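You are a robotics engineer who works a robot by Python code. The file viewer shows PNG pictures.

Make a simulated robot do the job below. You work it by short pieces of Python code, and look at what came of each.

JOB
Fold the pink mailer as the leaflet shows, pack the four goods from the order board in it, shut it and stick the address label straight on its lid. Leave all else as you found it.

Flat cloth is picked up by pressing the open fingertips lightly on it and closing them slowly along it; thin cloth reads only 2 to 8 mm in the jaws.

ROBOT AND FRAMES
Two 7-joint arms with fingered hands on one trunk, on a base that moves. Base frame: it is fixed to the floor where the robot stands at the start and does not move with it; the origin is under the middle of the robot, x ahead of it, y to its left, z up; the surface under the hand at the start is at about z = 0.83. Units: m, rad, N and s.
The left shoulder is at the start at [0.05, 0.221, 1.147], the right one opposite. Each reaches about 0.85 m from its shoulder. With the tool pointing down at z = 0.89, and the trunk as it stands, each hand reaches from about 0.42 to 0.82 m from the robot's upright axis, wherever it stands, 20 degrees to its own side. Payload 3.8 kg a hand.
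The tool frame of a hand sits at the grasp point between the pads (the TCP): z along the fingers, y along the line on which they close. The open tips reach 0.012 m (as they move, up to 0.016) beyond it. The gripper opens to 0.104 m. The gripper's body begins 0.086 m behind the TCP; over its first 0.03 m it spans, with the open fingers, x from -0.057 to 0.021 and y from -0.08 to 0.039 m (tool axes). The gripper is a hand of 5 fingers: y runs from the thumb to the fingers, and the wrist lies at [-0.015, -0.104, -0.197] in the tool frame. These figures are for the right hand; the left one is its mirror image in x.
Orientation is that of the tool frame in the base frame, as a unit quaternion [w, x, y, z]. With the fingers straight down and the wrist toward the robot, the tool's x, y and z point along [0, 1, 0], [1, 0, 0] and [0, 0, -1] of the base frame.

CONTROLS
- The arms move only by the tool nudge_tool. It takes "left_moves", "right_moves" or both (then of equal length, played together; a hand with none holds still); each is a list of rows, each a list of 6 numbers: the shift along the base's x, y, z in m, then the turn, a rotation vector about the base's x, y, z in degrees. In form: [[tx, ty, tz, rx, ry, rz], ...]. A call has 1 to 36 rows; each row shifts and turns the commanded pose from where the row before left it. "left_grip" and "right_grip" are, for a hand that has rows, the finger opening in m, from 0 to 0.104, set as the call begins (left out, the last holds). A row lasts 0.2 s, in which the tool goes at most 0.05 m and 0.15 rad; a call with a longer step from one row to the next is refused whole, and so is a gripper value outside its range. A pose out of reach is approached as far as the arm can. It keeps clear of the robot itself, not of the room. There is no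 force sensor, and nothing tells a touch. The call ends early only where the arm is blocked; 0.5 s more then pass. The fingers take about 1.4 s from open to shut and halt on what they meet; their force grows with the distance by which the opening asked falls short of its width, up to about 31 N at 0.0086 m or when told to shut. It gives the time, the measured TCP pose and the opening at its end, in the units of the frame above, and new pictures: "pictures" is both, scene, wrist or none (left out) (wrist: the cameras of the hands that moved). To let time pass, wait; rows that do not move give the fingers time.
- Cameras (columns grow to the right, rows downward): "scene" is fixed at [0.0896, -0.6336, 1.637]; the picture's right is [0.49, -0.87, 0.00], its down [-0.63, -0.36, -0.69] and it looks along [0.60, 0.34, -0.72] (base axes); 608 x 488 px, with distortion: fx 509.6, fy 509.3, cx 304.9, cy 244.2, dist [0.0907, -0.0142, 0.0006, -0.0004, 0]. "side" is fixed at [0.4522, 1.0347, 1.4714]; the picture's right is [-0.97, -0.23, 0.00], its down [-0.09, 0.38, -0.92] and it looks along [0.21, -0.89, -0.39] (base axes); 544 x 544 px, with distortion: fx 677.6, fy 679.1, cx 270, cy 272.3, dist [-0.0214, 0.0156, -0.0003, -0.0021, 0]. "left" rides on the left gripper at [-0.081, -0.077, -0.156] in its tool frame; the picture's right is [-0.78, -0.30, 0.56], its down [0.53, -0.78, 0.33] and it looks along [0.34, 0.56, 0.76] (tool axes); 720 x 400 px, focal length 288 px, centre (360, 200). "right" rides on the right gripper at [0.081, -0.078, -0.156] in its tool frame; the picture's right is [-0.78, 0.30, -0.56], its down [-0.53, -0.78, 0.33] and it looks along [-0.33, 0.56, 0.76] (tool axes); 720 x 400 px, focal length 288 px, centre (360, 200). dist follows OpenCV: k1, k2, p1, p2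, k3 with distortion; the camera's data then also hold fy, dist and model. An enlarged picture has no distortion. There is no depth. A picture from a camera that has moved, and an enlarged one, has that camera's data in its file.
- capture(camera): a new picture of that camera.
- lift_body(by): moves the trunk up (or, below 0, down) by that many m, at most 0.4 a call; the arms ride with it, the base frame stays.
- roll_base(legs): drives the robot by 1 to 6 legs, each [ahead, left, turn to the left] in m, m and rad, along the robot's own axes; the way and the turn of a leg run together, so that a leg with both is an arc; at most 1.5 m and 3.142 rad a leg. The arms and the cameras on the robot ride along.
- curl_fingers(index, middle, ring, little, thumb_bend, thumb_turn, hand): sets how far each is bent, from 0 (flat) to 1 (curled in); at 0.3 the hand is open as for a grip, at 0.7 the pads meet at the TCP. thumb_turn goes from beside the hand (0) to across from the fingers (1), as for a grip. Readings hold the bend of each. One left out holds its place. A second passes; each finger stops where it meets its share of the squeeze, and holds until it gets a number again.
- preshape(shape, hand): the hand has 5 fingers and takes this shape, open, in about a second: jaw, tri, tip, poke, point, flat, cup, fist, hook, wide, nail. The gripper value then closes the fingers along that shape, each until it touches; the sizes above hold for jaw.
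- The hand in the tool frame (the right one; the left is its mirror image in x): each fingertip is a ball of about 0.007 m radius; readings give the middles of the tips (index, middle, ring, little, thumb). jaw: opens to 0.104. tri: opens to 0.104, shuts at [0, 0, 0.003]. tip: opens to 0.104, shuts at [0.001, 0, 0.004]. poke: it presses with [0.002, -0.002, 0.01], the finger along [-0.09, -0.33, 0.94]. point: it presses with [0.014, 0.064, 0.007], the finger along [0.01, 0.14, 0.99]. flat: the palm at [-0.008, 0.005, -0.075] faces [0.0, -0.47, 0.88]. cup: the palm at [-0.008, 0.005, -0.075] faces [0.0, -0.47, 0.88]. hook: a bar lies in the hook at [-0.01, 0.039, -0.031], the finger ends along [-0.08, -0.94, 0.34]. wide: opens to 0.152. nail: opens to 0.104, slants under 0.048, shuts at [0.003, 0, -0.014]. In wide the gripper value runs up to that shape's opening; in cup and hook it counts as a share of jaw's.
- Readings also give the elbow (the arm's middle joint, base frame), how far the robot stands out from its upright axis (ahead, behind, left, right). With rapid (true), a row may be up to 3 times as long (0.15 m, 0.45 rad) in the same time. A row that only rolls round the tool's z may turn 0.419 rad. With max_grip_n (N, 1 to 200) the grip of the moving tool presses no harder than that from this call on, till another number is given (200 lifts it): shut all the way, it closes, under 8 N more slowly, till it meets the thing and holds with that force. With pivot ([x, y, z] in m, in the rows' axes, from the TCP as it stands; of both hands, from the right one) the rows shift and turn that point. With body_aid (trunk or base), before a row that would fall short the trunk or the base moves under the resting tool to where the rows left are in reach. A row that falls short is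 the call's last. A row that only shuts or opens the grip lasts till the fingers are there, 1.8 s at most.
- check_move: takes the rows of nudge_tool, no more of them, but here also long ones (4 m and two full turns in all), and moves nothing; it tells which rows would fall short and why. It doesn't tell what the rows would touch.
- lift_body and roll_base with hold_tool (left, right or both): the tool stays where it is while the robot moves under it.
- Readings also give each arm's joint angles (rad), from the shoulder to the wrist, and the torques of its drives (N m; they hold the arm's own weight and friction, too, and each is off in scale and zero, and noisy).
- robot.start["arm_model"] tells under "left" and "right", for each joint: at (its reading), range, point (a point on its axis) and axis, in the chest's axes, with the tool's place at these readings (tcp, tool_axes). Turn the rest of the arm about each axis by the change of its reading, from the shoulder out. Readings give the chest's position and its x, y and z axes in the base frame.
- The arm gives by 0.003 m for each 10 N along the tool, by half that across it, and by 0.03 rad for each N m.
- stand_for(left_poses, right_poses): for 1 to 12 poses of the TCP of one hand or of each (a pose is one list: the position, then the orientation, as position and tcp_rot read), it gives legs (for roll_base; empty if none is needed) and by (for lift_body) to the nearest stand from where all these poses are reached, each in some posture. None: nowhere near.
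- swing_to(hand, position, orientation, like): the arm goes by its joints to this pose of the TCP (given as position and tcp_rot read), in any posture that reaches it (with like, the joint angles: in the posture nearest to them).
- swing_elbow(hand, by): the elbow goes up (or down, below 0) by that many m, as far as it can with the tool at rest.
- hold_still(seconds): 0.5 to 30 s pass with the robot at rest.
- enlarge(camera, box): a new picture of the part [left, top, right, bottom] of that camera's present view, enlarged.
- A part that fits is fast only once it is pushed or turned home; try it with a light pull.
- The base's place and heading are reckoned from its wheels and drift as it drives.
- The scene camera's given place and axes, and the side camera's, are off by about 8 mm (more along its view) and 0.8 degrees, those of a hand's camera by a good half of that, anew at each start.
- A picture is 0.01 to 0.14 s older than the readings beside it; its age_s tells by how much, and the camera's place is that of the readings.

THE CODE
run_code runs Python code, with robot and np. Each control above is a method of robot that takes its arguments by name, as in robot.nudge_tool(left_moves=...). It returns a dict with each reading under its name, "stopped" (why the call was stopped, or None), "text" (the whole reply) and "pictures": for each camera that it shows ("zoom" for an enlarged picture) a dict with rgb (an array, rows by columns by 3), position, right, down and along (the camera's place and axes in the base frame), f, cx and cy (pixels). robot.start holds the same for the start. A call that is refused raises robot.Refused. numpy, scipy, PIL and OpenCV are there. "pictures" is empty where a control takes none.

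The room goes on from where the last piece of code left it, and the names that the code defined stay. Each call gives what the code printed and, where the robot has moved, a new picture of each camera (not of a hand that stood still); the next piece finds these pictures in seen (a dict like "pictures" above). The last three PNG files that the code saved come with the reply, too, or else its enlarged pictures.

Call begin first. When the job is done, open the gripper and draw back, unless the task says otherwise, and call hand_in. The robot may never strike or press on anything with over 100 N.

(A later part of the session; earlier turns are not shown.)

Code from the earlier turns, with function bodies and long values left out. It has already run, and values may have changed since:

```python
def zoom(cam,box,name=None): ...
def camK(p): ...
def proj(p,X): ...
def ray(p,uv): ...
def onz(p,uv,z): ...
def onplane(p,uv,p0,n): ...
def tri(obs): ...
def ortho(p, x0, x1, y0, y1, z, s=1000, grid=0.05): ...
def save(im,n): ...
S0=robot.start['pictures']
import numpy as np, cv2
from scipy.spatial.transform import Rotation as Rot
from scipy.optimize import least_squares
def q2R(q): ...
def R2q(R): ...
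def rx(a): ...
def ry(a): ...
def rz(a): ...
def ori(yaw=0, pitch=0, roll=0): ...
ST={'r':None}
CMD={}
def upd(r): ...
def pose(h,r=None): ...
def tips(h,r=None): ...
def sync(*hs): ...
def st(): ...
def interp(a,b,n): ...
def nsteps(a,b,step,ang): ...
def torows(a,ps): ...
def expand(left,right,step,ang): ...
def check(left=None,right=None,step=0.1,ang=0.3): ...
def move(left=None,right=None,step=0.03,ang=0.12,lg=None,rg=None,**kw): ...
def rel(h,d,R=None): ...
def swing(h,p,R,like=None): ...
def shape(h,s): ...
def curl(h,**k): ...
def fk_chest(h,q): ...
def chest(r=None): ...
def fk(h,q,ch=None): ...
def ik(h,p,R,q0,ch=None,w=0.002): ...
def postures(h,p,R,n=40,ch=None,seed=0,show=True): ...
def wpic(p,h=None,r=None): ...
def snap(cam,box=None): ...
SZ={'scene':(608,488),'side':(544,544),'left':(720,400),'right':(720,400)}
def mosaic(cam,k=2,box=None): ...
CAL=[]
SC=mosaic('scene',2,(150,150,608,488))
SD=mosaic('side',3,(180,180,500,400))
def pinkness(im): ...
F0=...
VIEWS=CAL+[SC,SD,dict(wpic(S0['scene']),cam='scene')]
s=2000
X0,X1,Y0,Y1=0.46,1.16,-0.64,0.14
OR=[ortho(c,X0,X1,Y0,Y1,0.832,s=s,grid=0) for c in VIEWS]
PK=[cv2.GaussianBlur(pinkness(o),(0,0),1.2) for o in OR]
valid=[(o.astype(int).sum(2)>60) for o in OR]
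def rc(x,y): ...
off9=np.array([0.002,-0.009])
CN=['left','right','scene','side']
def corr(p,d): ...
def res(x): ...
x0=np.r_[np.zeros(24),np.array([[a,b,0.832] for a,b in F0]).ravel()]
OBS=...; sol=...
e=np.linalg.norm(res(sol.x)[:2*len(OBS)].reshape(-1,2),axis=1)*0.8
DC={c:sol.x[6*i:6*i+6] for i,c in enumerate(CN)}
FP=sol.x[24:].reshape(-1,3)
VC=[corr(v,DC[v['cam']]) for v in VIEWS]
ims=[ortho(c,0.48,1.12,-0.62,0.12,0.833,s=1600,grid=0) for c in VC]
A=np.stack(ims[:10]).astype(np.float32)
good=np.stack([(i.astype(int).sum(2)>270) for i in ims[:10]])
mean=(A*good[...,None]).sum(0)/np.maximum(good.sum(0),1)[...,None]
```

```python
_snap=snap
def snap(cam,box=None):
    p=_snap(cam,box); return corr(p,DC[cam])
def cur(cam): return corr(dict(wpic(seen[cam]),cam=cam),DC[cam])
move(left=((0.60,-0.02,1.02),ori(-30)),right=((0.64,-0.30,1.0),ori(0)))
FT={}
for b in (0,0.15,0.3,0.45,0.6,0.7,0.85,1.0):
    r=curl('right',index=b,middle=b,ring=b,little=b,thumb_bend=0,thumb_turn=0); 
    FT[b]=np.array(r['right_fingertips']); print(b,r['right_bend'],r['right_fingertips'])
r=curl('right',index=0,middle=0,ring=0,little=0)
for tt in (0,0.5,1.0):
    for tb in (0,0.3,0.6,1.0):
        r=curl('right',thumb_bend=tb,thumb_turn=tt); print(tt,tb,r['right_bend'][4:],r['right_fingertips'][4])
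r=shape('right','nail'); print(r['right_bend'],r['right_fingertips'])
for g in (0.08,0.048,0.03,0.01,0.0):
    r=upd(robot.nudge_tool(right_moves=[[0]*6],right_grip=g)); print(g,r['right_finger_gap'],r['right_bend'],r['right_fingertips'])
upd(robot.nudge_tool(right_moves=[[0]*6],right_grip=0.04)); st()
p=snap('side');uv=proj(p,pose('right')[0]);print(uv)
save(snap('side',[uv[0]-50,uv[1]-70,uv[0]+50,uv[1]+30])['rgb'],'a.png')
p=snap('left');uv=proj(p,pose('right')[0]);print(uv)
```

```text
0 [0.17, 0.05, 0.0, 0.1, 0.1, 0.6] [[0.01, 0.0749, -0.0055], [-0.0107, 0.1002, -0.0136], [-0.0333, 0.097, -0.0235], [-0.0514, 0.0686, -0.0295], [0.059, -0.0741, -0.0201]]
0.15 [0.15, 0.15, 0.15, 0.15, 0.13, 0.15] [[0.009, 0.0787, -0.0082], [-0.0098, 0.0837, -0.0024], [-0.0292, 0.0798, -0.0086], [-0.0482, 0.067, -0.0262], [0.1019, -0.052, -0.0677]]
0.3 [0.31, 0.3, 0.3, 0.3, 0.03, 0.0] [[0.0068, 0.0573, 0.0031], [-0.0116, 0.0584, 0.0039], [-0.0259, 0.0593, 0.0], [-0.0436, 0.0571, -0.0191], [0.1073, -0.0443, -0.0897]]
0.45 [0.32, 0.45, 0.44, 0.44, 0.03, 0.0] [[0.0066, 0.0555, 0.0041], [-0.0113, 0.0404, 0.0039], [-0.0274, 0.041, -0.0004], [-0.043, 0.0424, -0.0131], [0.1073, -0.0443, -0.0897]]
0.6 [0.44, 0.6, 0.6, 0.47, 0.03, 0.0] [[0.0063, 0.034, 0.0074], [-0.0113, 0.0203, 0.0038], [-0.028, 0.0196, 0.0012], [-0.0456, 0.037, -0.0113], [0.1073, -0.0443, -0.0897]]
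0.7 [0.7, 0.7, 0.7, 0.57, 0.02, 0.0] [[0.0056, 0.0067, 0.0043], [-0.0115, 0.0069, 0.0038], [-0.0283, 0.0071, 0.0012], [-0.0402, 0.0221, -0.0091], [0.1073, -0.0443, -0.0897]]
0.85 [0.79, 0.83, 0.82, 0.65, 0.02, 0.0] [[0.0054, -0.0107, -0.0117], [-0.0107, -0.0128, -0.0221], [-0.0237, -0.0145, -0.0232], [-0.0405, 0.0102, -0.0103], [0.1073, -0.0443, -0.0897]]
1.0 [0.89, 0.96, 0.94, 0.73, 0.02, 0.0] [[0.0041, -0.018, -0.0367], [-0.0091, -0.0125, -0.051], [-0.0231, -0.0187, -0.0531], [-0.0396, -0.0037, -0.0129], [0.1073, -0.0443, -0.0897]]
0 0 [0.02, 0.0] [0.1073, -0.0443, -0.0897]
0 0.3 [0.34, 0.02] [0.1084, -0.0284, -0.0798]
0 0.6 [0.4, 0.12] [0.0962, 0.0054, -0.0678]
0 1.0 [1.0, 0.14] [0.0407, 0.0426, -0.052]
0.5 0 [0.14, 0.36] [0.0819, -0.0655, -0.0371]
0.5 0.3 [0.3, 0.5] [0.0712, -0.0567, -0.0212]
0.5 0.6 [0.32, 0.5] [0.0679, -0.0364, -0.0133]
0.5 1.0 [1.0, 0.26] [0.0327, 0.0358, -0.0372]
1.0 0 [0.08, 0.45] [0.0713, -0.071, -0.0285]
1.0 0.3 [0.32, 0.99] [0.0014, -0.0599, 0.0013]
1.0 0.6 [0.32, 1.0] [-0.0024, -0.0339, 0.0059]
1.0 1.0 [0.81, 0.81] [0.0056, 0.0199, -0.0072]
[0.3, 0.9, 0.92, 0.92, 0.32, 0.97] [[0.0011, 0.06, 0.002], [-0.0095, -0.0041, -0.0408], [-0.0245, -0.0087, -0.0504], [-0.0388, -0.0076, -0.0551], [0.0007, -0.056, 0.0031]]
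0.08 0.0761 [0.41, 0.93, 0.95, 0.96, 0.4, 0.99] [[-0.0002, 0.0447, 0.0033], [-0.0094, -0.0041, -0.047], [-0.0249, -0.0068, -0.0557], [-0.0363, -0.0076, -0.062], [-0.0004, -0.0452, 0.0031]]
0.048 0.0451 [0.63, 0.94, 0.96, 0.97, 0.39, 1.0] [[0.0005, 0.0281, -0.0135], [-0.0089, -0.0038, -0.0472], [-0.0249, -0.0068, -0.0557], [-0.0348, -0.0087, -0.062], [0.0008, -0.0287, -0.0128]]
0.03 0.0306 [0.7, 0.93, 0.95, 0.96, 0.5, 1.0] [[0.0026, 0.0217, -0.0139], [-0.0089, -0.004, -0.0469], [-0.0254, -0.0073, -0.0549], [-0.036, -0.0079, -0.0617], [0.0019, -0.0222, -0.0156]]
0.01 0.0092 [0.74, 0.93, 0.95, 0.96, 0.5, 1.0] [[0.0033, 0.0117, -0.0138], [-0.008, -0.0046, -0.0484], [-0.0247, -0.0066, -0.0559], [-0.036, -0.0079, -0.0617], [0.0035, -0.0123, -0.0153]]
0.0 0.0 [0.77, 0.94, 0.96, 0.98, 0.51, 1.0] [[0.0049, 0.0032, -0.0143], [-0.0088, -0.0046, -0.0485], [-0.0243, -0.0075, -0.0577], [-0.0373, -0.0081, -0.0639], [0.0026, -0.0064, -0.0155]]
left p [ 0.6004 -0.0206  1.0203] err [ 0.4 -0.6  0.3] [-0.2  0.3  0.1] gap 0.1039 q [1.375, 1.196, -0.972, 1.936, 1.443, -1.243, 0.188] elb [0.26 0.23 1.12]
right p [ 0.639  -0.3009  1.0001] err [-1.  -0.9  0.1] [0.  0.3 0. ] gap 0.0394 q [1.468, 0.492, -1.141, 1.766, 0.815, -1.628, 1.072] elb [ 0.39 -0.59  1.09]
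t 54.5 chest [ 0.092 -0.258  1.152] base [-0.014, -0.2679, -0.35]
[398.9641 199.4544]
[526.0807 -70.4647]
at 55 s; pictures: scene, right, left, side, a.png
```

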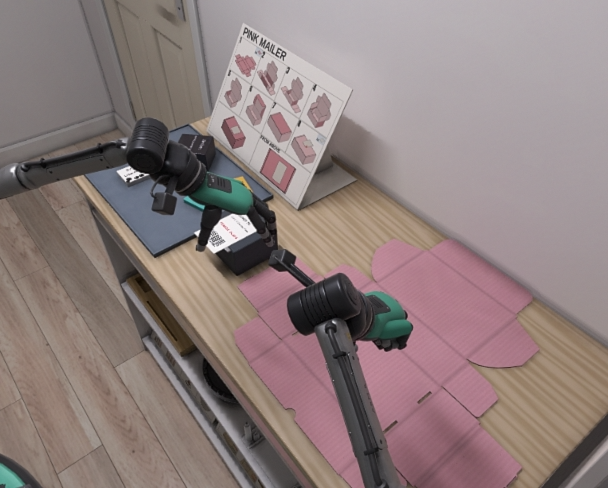

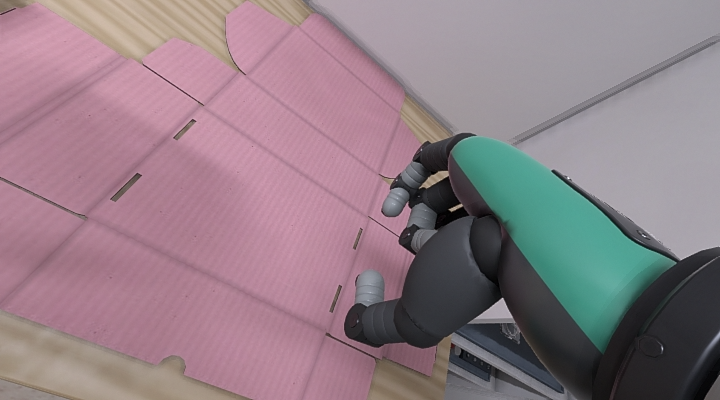

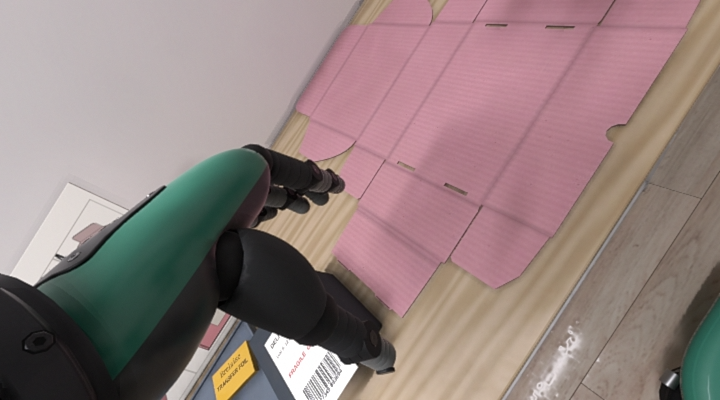

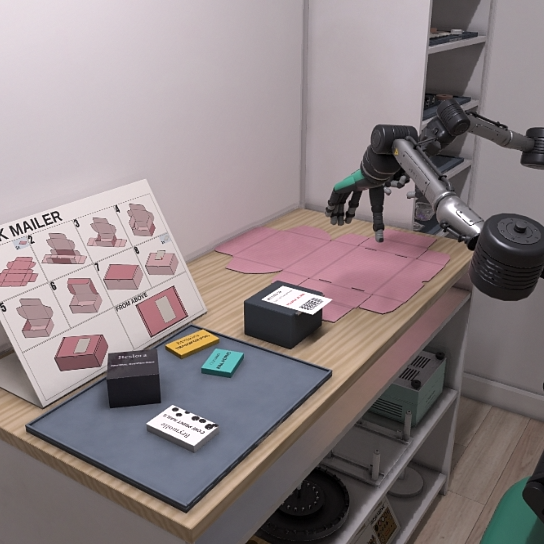

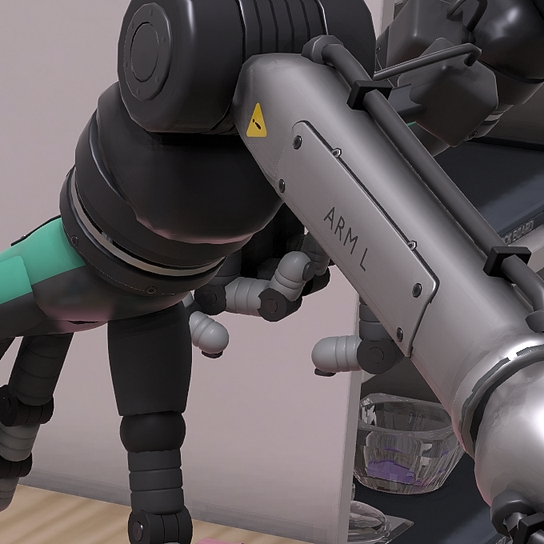

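```python
move(left=((0.66,0.04,0.98),ori(15)))
shape('left','nail'); upd(robot.nudge_tool(left_moves=[[0]*6],left_grip=0.045)); upd(robot.hold_still(seconds=0.5)); st()
def zoomat(cam,X,half,name=None):
    W,H=SZ[cam]; p=snap(cam); uv=proj(p,X); hh=half*H/W
    a=min(max(uv[0]-half,0),W-2*half); b=min(max(uv[1]-hh,0),H-2*hh)
    z=snap(cam,[float(a),float(b),float(a+2*half),float(b+2*hh)])
    if name: save(z['rgb'],name)
    return z
def mark(p,pts,col=(255,0,0),rad=None,im=None):
    im=p['rgb'].copy() if im is None else im
    for X in np.atleast_2d(pts):
        uv=proj(p,X); c=(int(round(uv[0])),int(round(uv[1])))
        if abs(c[0])>5000: continue
        cv2.drawMarker(im,c,col,cv2.MARKER_CROSS,7,1)
        if rad: cv2.circle(im,c,int(rad*p['f']/np.dot(X-p['position'],p['along'])),col,1)
    return im
T=tips('left'); print(ST['r']['left_fingertips'])
zs=zoomat('side',T[[0,4]].mean(0),45); save(cv2.resize(mark(zs,T,rad=0.007),None,fx=2,fy=2),'a.png')
zl=zoomat('left',T[[0,4]].mean(0),160); save(cv2.resize(mark(zl,T,rad=0.007),None,fx=1.5,fy=1.5),'b.png')
zc=zoomat('scene',T[[0,4]].mean(0),50); save(mark(zc,T,rad=0.007),'c.png')
```

```text
left p [0.6592 0.041  0.9816] err [-0.8  1.   1.6] [ 0.2 -0.1  0.1] gap 0.0445 q [1.372, 1.082, -1.077, 1.813, 0.939, -1.403, 0.934] elb [0.29 0.21 1.11]
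right p [ 0.639  -0.3009  1.0001] err [-1.  -0.9  0.1] [0.  0.3 0. ] gap 0.0394 q [1.463, 0.492, -1.145, 1.765, 0.813, -1.625, 1.072] elb [ 0.39 -0.6   1.09]
t 59.2 chest [ 0.091 -0.258  1.155] base [-0.014, -0.2679, -0.35]
[[-0.0016, 0.0302, -0.0141], [0.0089, -0.0042, -0.0472], [0.0249, -0.0075, -0.0547], [0.0368, -0.008, -0.0615], [-0.0011, -0.0293, -0.0153]]
at 59 s; pictures: scene, left, side, a.png, b.png, c.png
```

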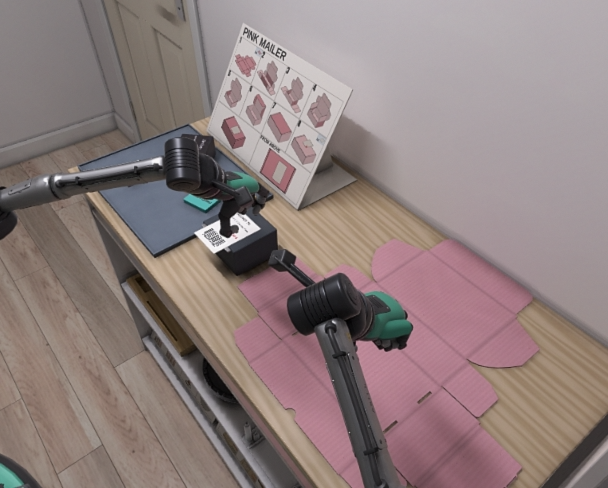

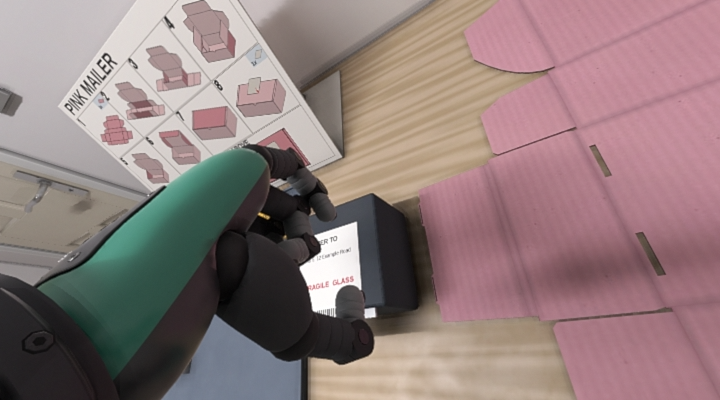

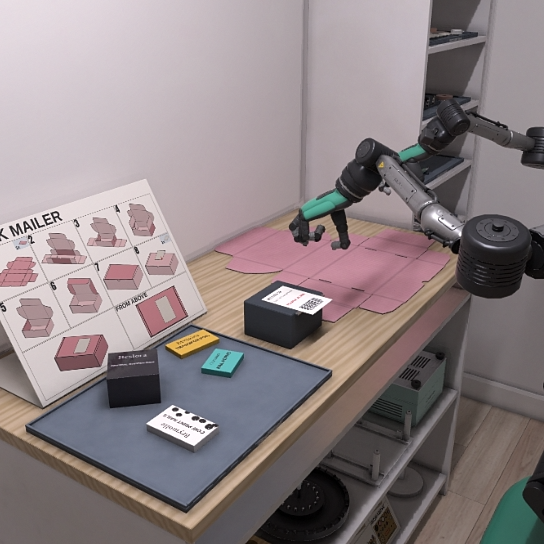

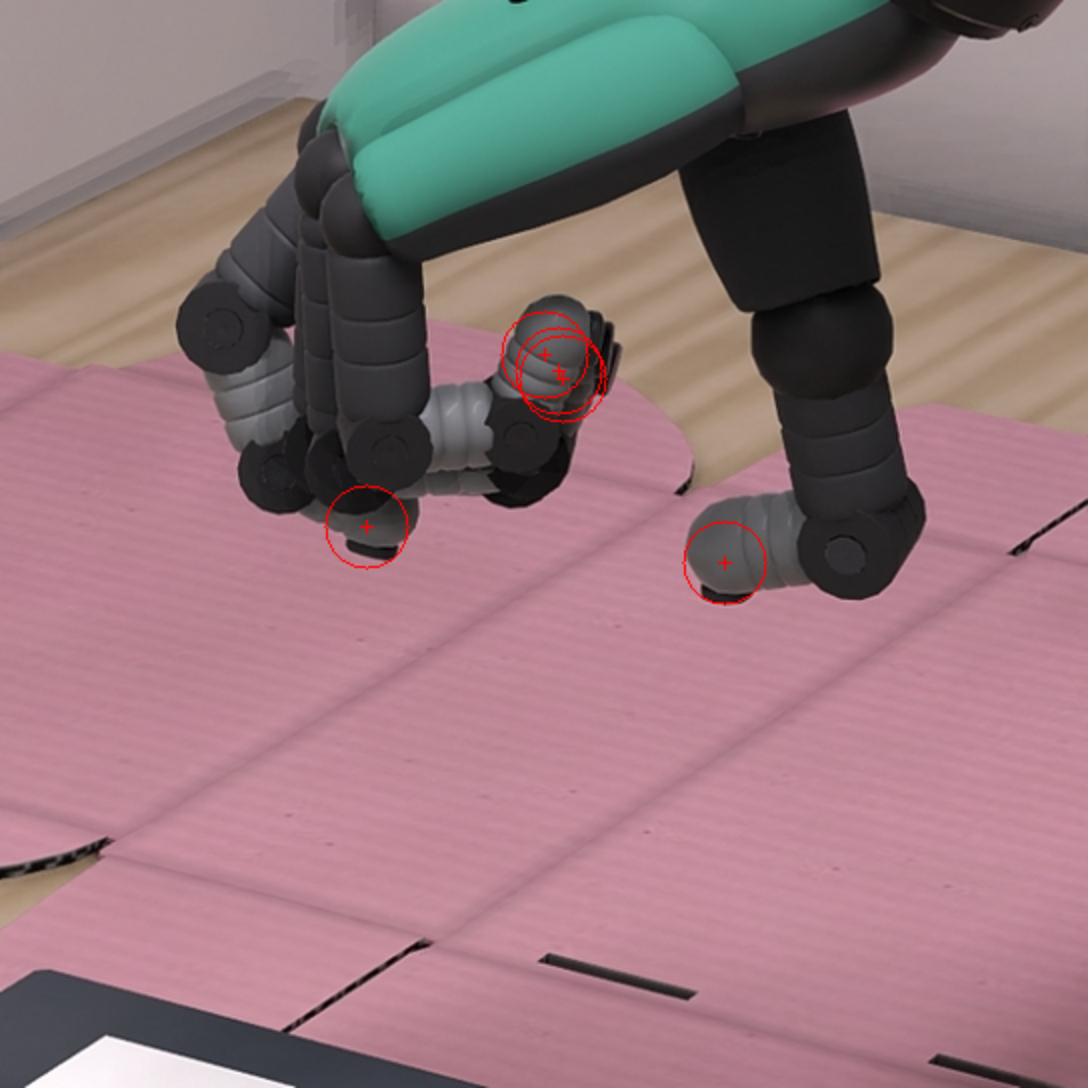

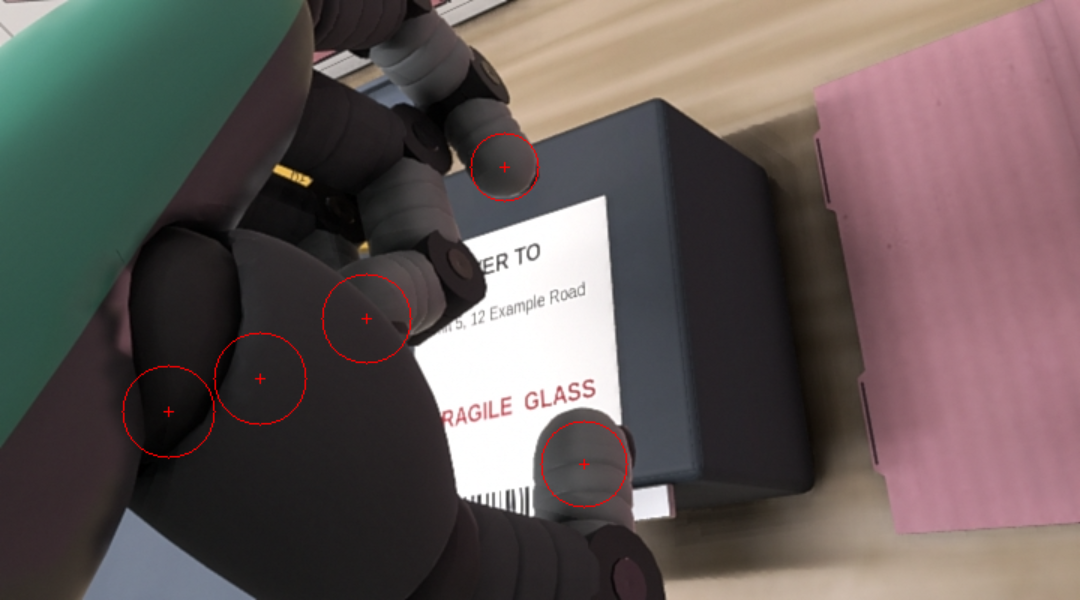

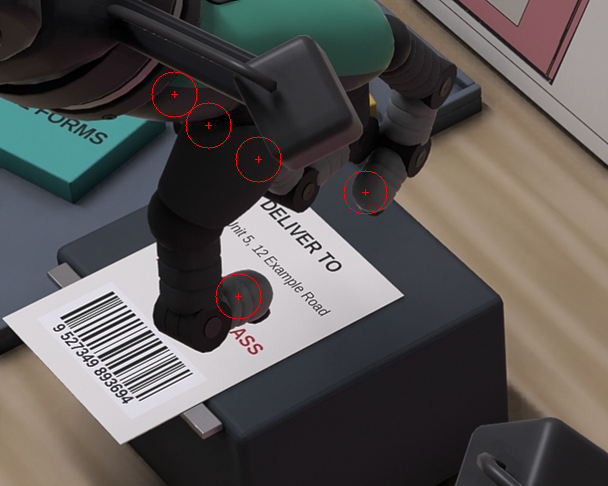

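```python
lib2=r'''
A_,B_=0.1245,0.0785
HF,HB,HS,SP,HI,LL,LT=0.0788,0.0775,0.080,0.0075,0.075,0.155,0.073
ANG0=dict(F=0,B=0,FL=0,FR=0,BL=0,BR=0,SL=0,SR=0,PL=0,PR=0,IL=0,IR=0,L=0,T=0,DL=0,DR=0)
def panels():
    P={}
    P['base']=(None,None,None,[(-B_,-A_),(B_,-A_),(B_,A_),(-B_,A_)])
    xf=-B_-HF
    P['F']=('base',(-B_,0),(-1,0),[(-B_,-0.122),(xf,-0.122),(xf,-0.011),(xf+0.008,-0.008),(xf+0.011,0),(xf+0.008,0.008),(xf,0.011),(xf,0.122),(-B_,0.122)])
    xb=B_+HB
    P['B']=('base',(B_,0),(1,0),[(B_,-0.122),(xb,-0.122),(xb,0.122),(B_,0.122)])
    P['L']=('B',(xb,0),(1,0),[(xb,-0.1148),(xb+LL,-0.1148),(xb+LL,0.1148),(xb,0.1148)])
    xt=xb+LL
    P['T']=('L',(xt,0),(1,0),[(xt,-0.1097),(xt+LT-0.018,-0.1097),(xt+LT-0.005,-0.1045),(xt+LT,-0.092),(xt+LT,0.092),(xt+LT-0.005,0.1045),(xt+LT-0.018,0.1097),(xt,0.1097)])
    for n,s in (('L',1),('R',-1)):
        for w,sx in (('F',-1),('B',1)):
            P[w+n]=(w,(0,s*0.122),(0,s),[(sx*(B_+u),s*(0.122+v)) for u,v in [(0.003,0),(0.003,0.071),(0.007,0.075),(0.061,0.075),(0.073,0.05),(0.0765,0)]])
        P['D'+n]=('L',(0,s*0.1148),(0,s),[(xb+u,s*(0.1148+v)) for u,v in [(0.003,0),(0.006,0.013),(0.018,0.032),(0.04,0.052),(0.067,0.069),(0.123,0.069),(0.147,0)]])
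        y=A_
        P['S'+n]=('base',(0,s*y),(0,s),[(-0.080,s*y),(-0.080,s*(y+HS)),(0.080,s*(y+HS)),(0.080,s*y)]); y+=HS
        P['P'+n]=('S'+n,(0,s*y),(0,s),[(-0.0765,s*y),(-0.0765,s*(y+SP)),(0.0765,s*(y+SP)),(0.0765,s*y)]); y+=SP
        P['I'+n]=('P'+n,(0,s*y),(0,s),[(u,s*(y+v)) for u,v in [(-0.0765,0),(-0.0735,HI),(-0.056,HI),(-0.055,HI+0.003),(-0.029,HI+0.003),(-0.028,HI),(0.028,HI),(0.029,HI+0.003),(0.055,HI+0.003),(0.056,HI),(0.0735,HI),(0.0765,0)]])
    return P
PN=panels()
def frames(M):
    Fr={'base':(rz(M['yaw'])@ry(M.get('ty',0))@rx(M.get('tx',0)),np.array([M['x'],M['y'],M['z']]))}
    for n,(par,p0,d,poly) in PN.items():
        if par is None: continue
        R,t=Fr[par]; ax=np.cross([d[0],d[1],0],[0,0,1.]); Ri=Rot.from_rotvec(ax*np.radians(M[n])).as_matrix(); p=np.array([p0[0],p0[1],0.])
        Fr[n]=(R@Ri,t+R@(p-Ri@p))
    return Fr
def bpt(M,n,x,y,z=0):
    R,t=frames(M)[n]; return R@np.array([x,y,z])+t
def polys(M):
    Fr=frames(M); return {n:np.array([[a,b,0] for a,b in PN[n][3]])@Fr[n][0].T+Fr[n][1] for n in PN}
SLOTS=[[(sx*0.026,sy*0.1165),(sx*0.058,sy*0.1165),(sx*0.058,sy*0.1213),(sx*0.026,sy*0.1213)] for sx in(1,-1) for sy in (1,-1)]
def overlay(p,M,only=None,col=(0,255,0),im=None):
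    im=p['rgb'].copy() if im is None else im
    Q=polys(M); R,t=frames(M)['base']
    L=[v for n,v in Q.items() if only is None or n in only]+[np.array([[a,b,0] for a,b in s])@R.T+t for s in SLOTS]
    for V in L:
        for a,b in zip(V,np.roll(V,-1,0)):
            uv=proj(p,np.linspace(a,b,6))
            if np.abs(uv).max()<9000: cv2.polylines(im,[np.round(uv*16).astype(np.int32)],False,col,1,cv2.LINE_AA,4)
    return im
def W(x,y,z,M=None):
    M=M or BOX; return rz(M['yaw'])@np.array([x,y,z])+np.array([M['x'],M['y'],M['z']])
def toB(X,M=None):
    M=M or BOX; return (np.array(X)-np.array([M['x'],M['y'],M['z']]))@rz(M['yaw'])
def bo(yaw=0,pitch=0,roll=0): return ori(yaw+BOX['yaw'],pitch,roll)
def at(P,R,tip): return (np.array(P)-R@np.array(tip),R)
def ftip(h,i): return np.array(ST['r'][h+'_fingertips'][i])
def grip(h,g,n=1,**k): return upd(robot.nudge_tool(**{h+'_moves':[[0]*6]*n,h+'_grip':g},**k))
def wait(s=0.5): return upd(robot.hold_still(seconds=s))
'''
open('lib2.py','w').write(lib2); exec(lib2)
BOX=dict(ANG0,x=0.6934,y=-0.2491,z=0.833,yaw=-1.0)
save(overlay(VC[8],BOX),'a.png')
shape('left','jaw'); shape('right','jaw')
move(left=((0.69,-0.14,0.98),ori(-40)),right=((0.69,-0.36,0.98),ori(40)),lg=0.104,rg=0.104)
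move(left=((0.69,-0.14,0.865),ori(-40)),right=((0.69,-0.36,0.865),ori(40))); wait(); st()
print(tips('left'),tips('right'))
```

```text
left p [ 0.6905 -0.1405  0.8655] err [ 0.5 -0.5  0.5] [0.1 0.1 0.3] gap 0.1015 q [1.251, 0.702, -1.159, 1.487, 1.21, -0.993, 0.012] elb [0.35 0.13 1.05]
right p [ 0.6903 -0.3593  0.8663] err [0.3 0.7 1.3] [-0.3 -0.1 -0. ] gap 0.0971 q [1.216, 0.635, -1.101, 1.473, 1.145, -1.035, 0.023] elb [ 0.36 -0.63  1.04]
t 66.0 chest [ 0.091 -0.258  1.152] base [-0.014, -0.2679, -0.35]
[[ 0.7315 -0.1822  0.8628]
 [ 0.7425 -0.1699  0.8619]
 [ 0.7532 -0.1571  0.8655]
 [ 0.762  -0.1447  0.8842]
 [ 0.6457 -0.1026  0.8638]] [[ 0.7286 -0.3192  0.8622]
 [ 0.743  -0.3292  0.862 ]
 [ 0.7533 -0.3423  0.8662]
 [ 0.7609 -0.3557  0.8838]
 [ 0.645  -0.3974  0.8647]]
at 66 s; pictures: scene, right, left, side, a.png
```

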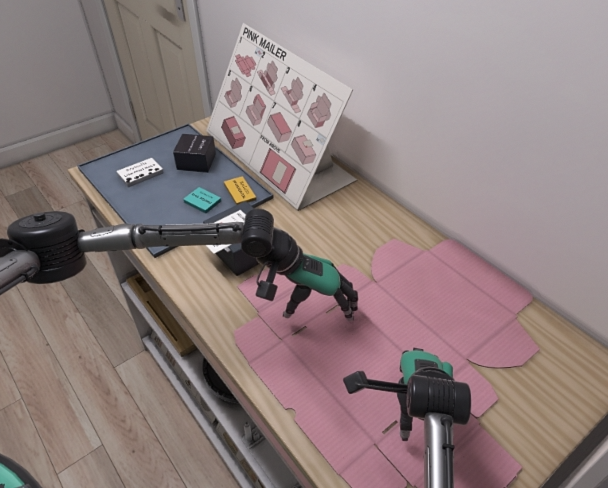

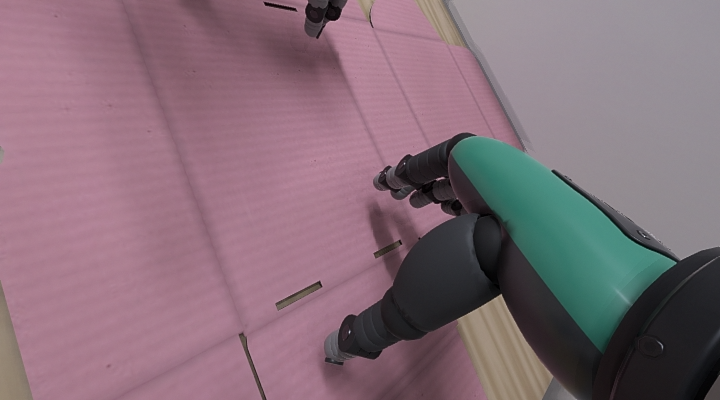

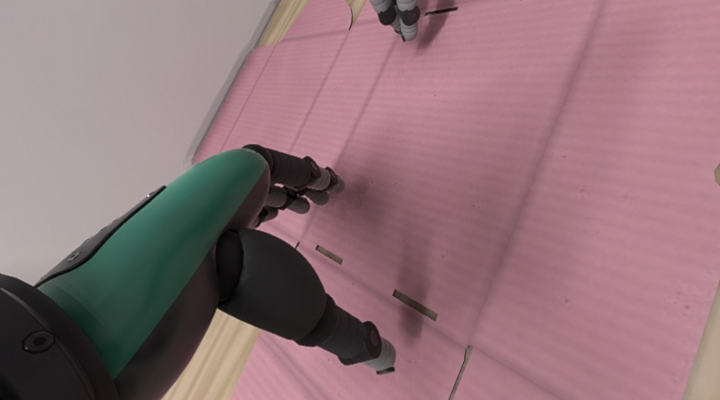

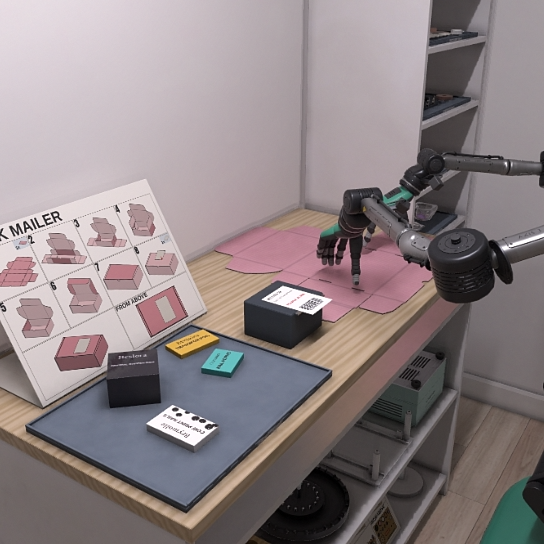

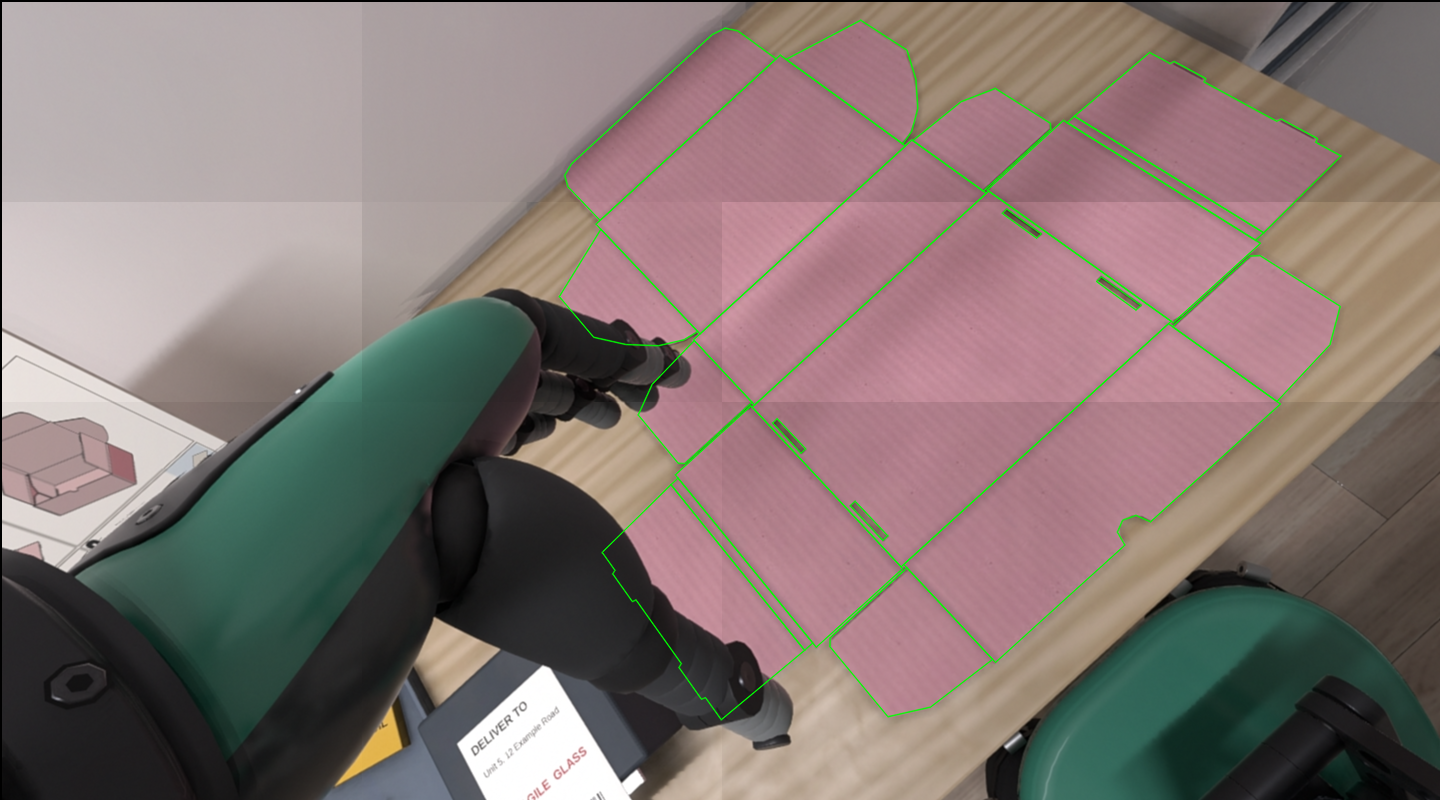

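```python
def jac(h,q=None,P=None):
    q=ST['r'][h+'_joint angles'] if q is None else q
    p,R,pts,axs=fk(h,q); P=p if P is None else P
    return np.array([np.cross(a,P-o) for a,o in zip(axs,pts)]).T
def tq(h): return np.array(ST['r'][h+'_joint torques'])
def force(h,t0,P=None):
    J=jac(h,P=P); w=1/np.array([0.3,0.3,0.2,0.2,0.06,0.06,0.06])
    return np.linalg.lstsq(J.T*w[:,None],(tq(h)-t0)*w,rcond=None)[0]
t0={}
for z in (0.854,0.850,0.848,0.846,0.844,0.842,0.840):
    move(left=((0.69,-0.14,z),None),right=((0.69,-0.36,z),None)); 
    for h in ('left','right'):
        t0.setdefault(h,tq(h))
        print(z,h,((pose(h)[0]-CMD[h][0])*1000).round(1),tips(h)[[0,1,2,4],2].round(4),(tq(h)-t0[h]).round(2),force(h,t0[h]).round(1))
```

```text
0.854 left [ 0.8 -0.7  0.6] [0.8519 0.851  0.8546 0.8529] [0. 0. 0. 0. 0. 0. 0.] [0. 0. 0.]
0.854 right [ 0.9  0.4 -0.2] [0.851  0.8495 0.8537 0.8522] [0. 0. 0. 0. 0. 0. 0.] [0. 0. 0.]
0.85 left [ 0.7 -0.3  0.8] [0.8481 0.8472 0.8508 0.8491] [ 0.26  0.19  0.42  0.51 -0.06 -0.09  0.05] [-0.8  0.6  1.3]
0.85 right [-1.  -0.2  0.4] [0.8476 0.8461 0.8503 0.8488] [ 0.51  0.68  0.35  0.48 -0.02 -0.09  0.  ] [-1.  -0.9  1.6]
0.848 left [-0.6  0.4 -0.2] [0.8451 0.8442 0.8478 0.8461] [ 0.42  0.41  0.05 -0.76  0.1   0.    0.  ] [-0.1  0.4  0.3]
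0.848 right [0.2 1.1 0.7] [0.8459 0.8444 0.8486 0.8471] [ 0.26  0.16  0.1   0.28 -0.02 -0.1   0.01] [-0.7 -0.5  0.8]
0.846 left [ 0.  -1.   0.6] [0.844  0.843  0.8466 0.8448] [0.23 0.24 0.56 0.2  0.09 0.02 0.04] [-0.7  0.3  1.3]
0.846 right [ 0.9 -0.3  1.7] [0.8449 0.8434 0.8476 0.8461] [ 0.26  0.    0.17 -0.03  0.01 -0.11  0.  ] [-0.6 -0.5  0.7]
0.844 left [-1.7 -0.5  0.2] [0.8416 0.8407 0.8443 0.8424] [-1.55  0.11 -0.41 -0.44 -0.03 -0.18  0.03] [ 0.1  0.  -1.8]
0.844 right [-1.   1.   0.8] [0.842  0.8405 0.8447 0.8432] [-0.21 -0.01 -0.19  0.25 -0.06 -0.01  0.04] [ 0.1  0.1 -0.3]
0.842 left [-2.  -0.4  1.8] [0.8414 0.8406 0.8442 0.8417] [-1.82  0.36 -0.36  0.24  0.03 -0.36 -0.03] [-1.3  0.5 -1. ]
0.842 right [0.1 0.2 1.2] [0.8405 0.8405 0.8433 0.8415] [-1.06  0.68 -0.68  0.25 -0.06 -0.23  0.04] [-0.6 -0.4 -1.1]
0.84 left [-1.6  0.   3.8] [0.8416 0.8407 0.8443 0.8416] [-2.98  0.87 -1.57  0.18  0.04 -0.55  0.03] [-1.4  0.3 -3.2]
0.84 right [-0.1 -0.2  3. ] [0.8406 0.8391 0.8434 0.8409] [-2.53  0.32 -2.27  0.08  0.07 -0.41  0.02] [-0.5  0.7 -4.3]
at 76 s; pictures: scene, right, left, side
```

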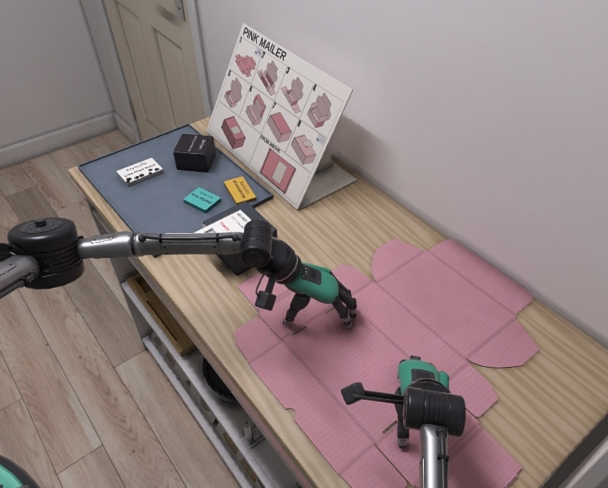

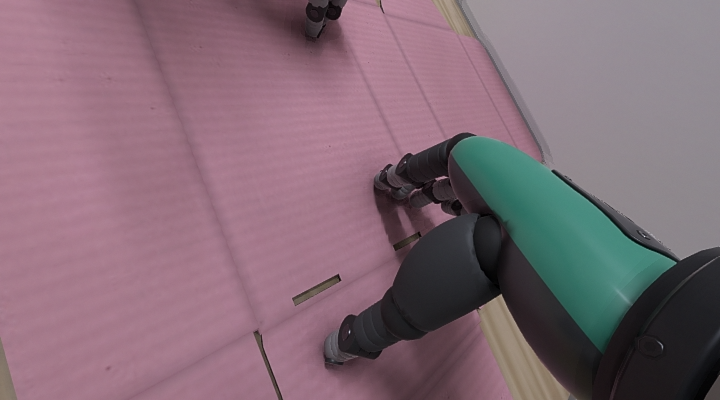

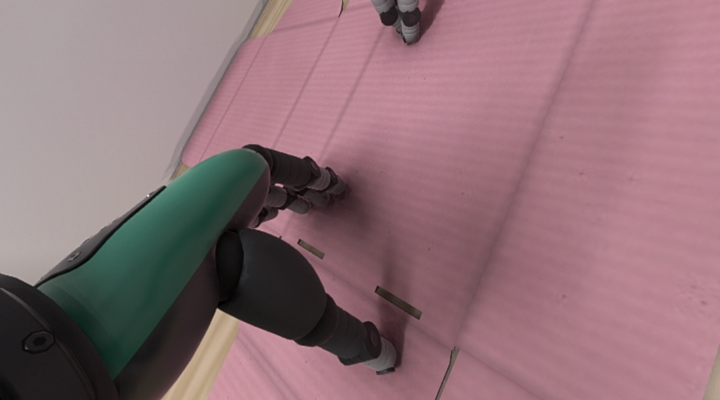

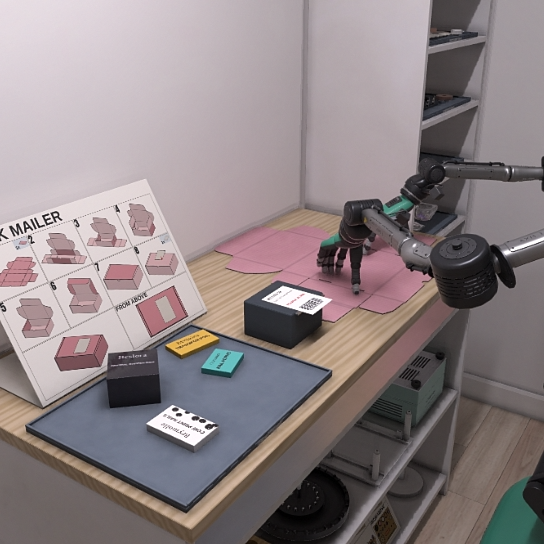

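```python
move(left=rel('left',(-0.08,0.0014,0)),right=rel('right',(-0.08,0.0014,0)),step=0.008); st()
for h in ('left','right'): print(force(h,t0[h]).round(1))
move(left=rel('left',(0,0,0.015)),right=rel('right',(0,0,0.015)),step=0.01)
move(left=((0.60,-0.12,0.97),ori(-35)),right=((0.60,-0.38,0.97),ori(35))); wait()
BOX['x']-=0.08; BOX['y']+=0.0014
def look(*cams,M=None,fx=1,only=None):
    ps=[snap(c) for c in cams]
    return ps,[cv2.resize(overlay(p,M or BOX,only),None,fx=fx,fy=fx) for p in ps]
ps,ims=look('left','right'); save(np.vstack(ims),'a.png')
```

```text
left p [ 0.6124 -0.1389  0.8431] err [ 2.4 -0.3  3.1] [-0.4 -0.8  0.4] gap 0.1015 q [1.134, 0.904, -1.183, 1.848, 1.075, -0.937, 0.227] elb [0.31 0.17 1.04]
right p [ 0.6118 -0.359   0.8441] err [ 1.8 -0.4  4.1] [ 0.4 -0.7 -0.2] gap 0.0973 q [1.089, 0.827, -1.126, 1.836, 1.021, -0.997, 0.241] elb [ 0.31 -0.68  1.03]
t 80.2 chest [ 0.091 -0.259  1.152] base [-0.014, -0.2679, -0.35]
[-4.1  1.3 -5.5]
[-3.1 -1.4 -5.6]
at 86 s; pictures: scene, right, left, side, a.png
```

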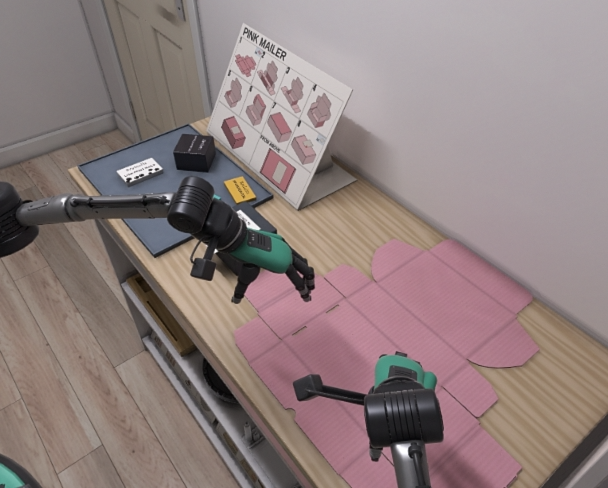

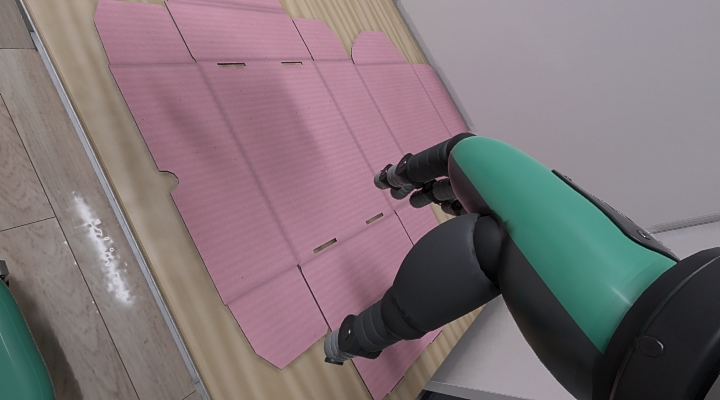

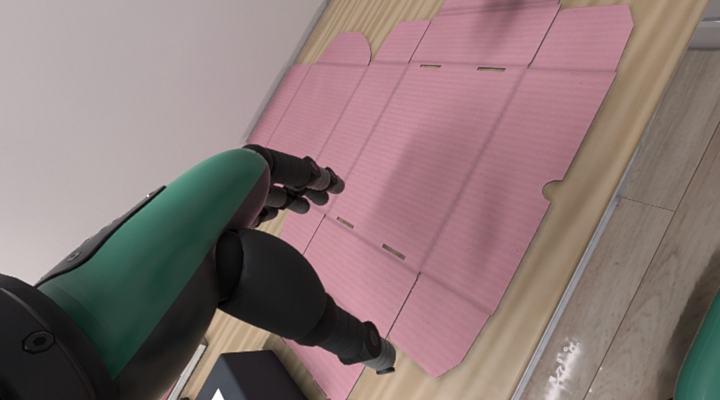

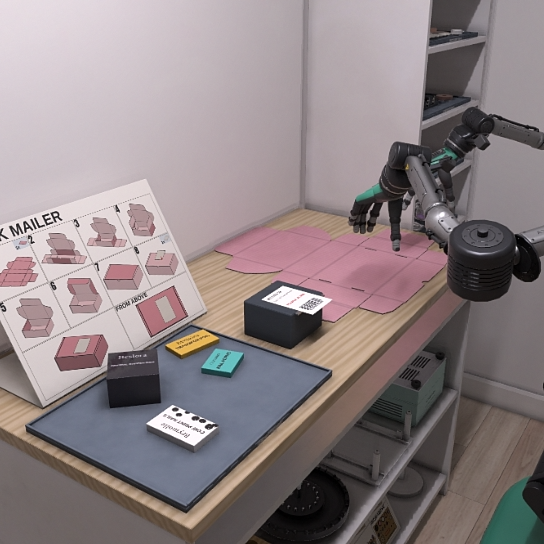

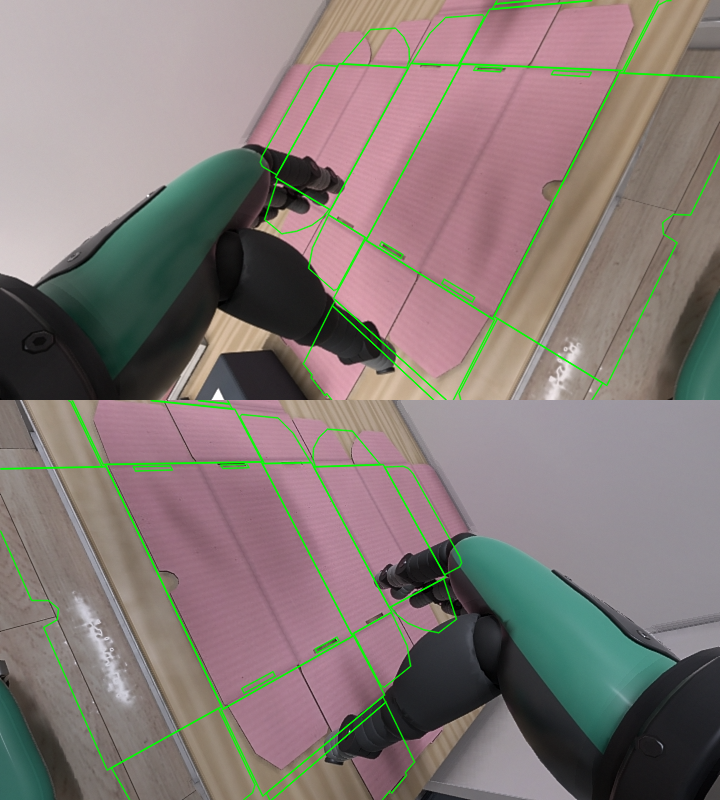

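```python
BOX['x']+=0.08; BOX['y']-=0.0014
for h in ('left','right'):
    r=shape(h,'flat'); print(r[h+'_fingertips'],r[h+'_bend'])
Rl,Rr=ori(-30,-8),ori(30,-8)
L=lambda x,z: at((x,-0.18,z),Rl,ftl); Rr_=lambda x,z: at((x,-0.32,z),Rr,ftr)
ftl,ftr=ftip('left',1),ftip('right',1)
move(left=L(0.75,0.90),right=Rr_(0.75,0.90))
move(left=L(0.75,0.85),right=Rr_(0.75,0.85),step=0.015); wait(); st()
t0={h:tq(h) for h in ('left','right')}
for z in (0.842,0.838,0.835):
    move(left=L(0.75,z),right=Rr_(0.75,z))
    for h in ('left','right'): print(z,h,((pose(h)[0]-CMD[h][0])*1000).round(1),tips(h)[:,2].round(4),force(h,t0[h],tips(h)[1]).round(1))
move(left=L(0.73,z),right=Rr_(0.73,z),step=0.005)
for h in ('left','right'): print(z,h,((pose(h)[0]-CMD[h][0])*1000).round(1),tips(h)[:,2].round(4),force(h,t0[h],tips(h)[1]).round(1))
ps,ims=look('left','right'); save(np.vstack(ims),'a.png')
```

```text
[[-0.0123, 0.0946, -0.0227], [0.0111, 0.1022, -0.0151], [0.0315, 0.0941, -0.0203], [0.0529, 0.0727, -0.0313], [-0.0477, 0.0512, -0.0452]] [0.0, 0.03, 0.03, 0.06, 0.33, 0.15]
[[0.0113, 0.0937, -0.0206], [-0.0116, 0.1041, -0.0167], [-0.0326, 0.0968, -0.0214], [-0.0539, 0.0719, -0.0319], [0.0481, 0.0521, -0.0451]] [0.03, 0.02, 0.02, 0.05, 0.33, 0.16]
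left p [ 0.6523 -0.1349  0.8455] err [ 0.2  0.2 -0.2] [0.2 0.  0.1] gap 0.0002 q [1.248, 0.726, -1.216, 1.607, 1.075, -1.134, 0.325] elb [0.35 0.14 1.05]
right p [ 0.6526 -0.3636  0.8499] err [-0.3 -1.   1.9] [-0.1  0.  -0.2] gap 0.0958 q [1.223, 0.661, -1.169, 1.592, 1.031, -1.18, 0.339] elb [ 0.35 -0.64  1.04]
t 93.3 chest [ 0.091 -0.259  1.152] base [-0.014, -0.2679, -0.35]
0.842 left [-0.9  0.7  0.9] [0.8473 0.8427 0.8488 0.8611 0.8776] [ 0.8 -0.7 -1.1]
0.842 right [-0.4 -1.8  1.4] [0.8518 0.8459 0.8517 0.864  0.8804] [ 1.3  0.8 -1.1]
0.838 left [-0.7 -0.6  1.7] [0.8443 0.8409 0.8458 0.8584 0.8745] [ 1.8 -1.2 -2.1]
0.838 right [-2.1  0.2  0.6] [0.847  0.8411 0.847  0.8594 0.8754] [ 0.8  0.5 -0.4]
0.835 left [-0.8  0.3  1.6] [0.8424 0.8387 0.8439 0.8569 0.8722] [ 0.4 -0.6 -2.9]
0.835 right [-1.9 -0.3  0.5] [0.8444 0.8387 0.8444 0.856  0.8727] [ 0.7  0.5 -2.2]
0.835 left [-1.3 -1.   2.7] [0.8443 0.8403 0.845  0.857  0.8733] [-0.3 -0.6 -4. ]
0.835 right [ 0.1 -0.5  0.1] [0.844  0.8379 0.844  0.8556 0.8723] [ 0.5  0.6 -3.3]
at 97 s; pictures: scene, right, left, side, a.png
```

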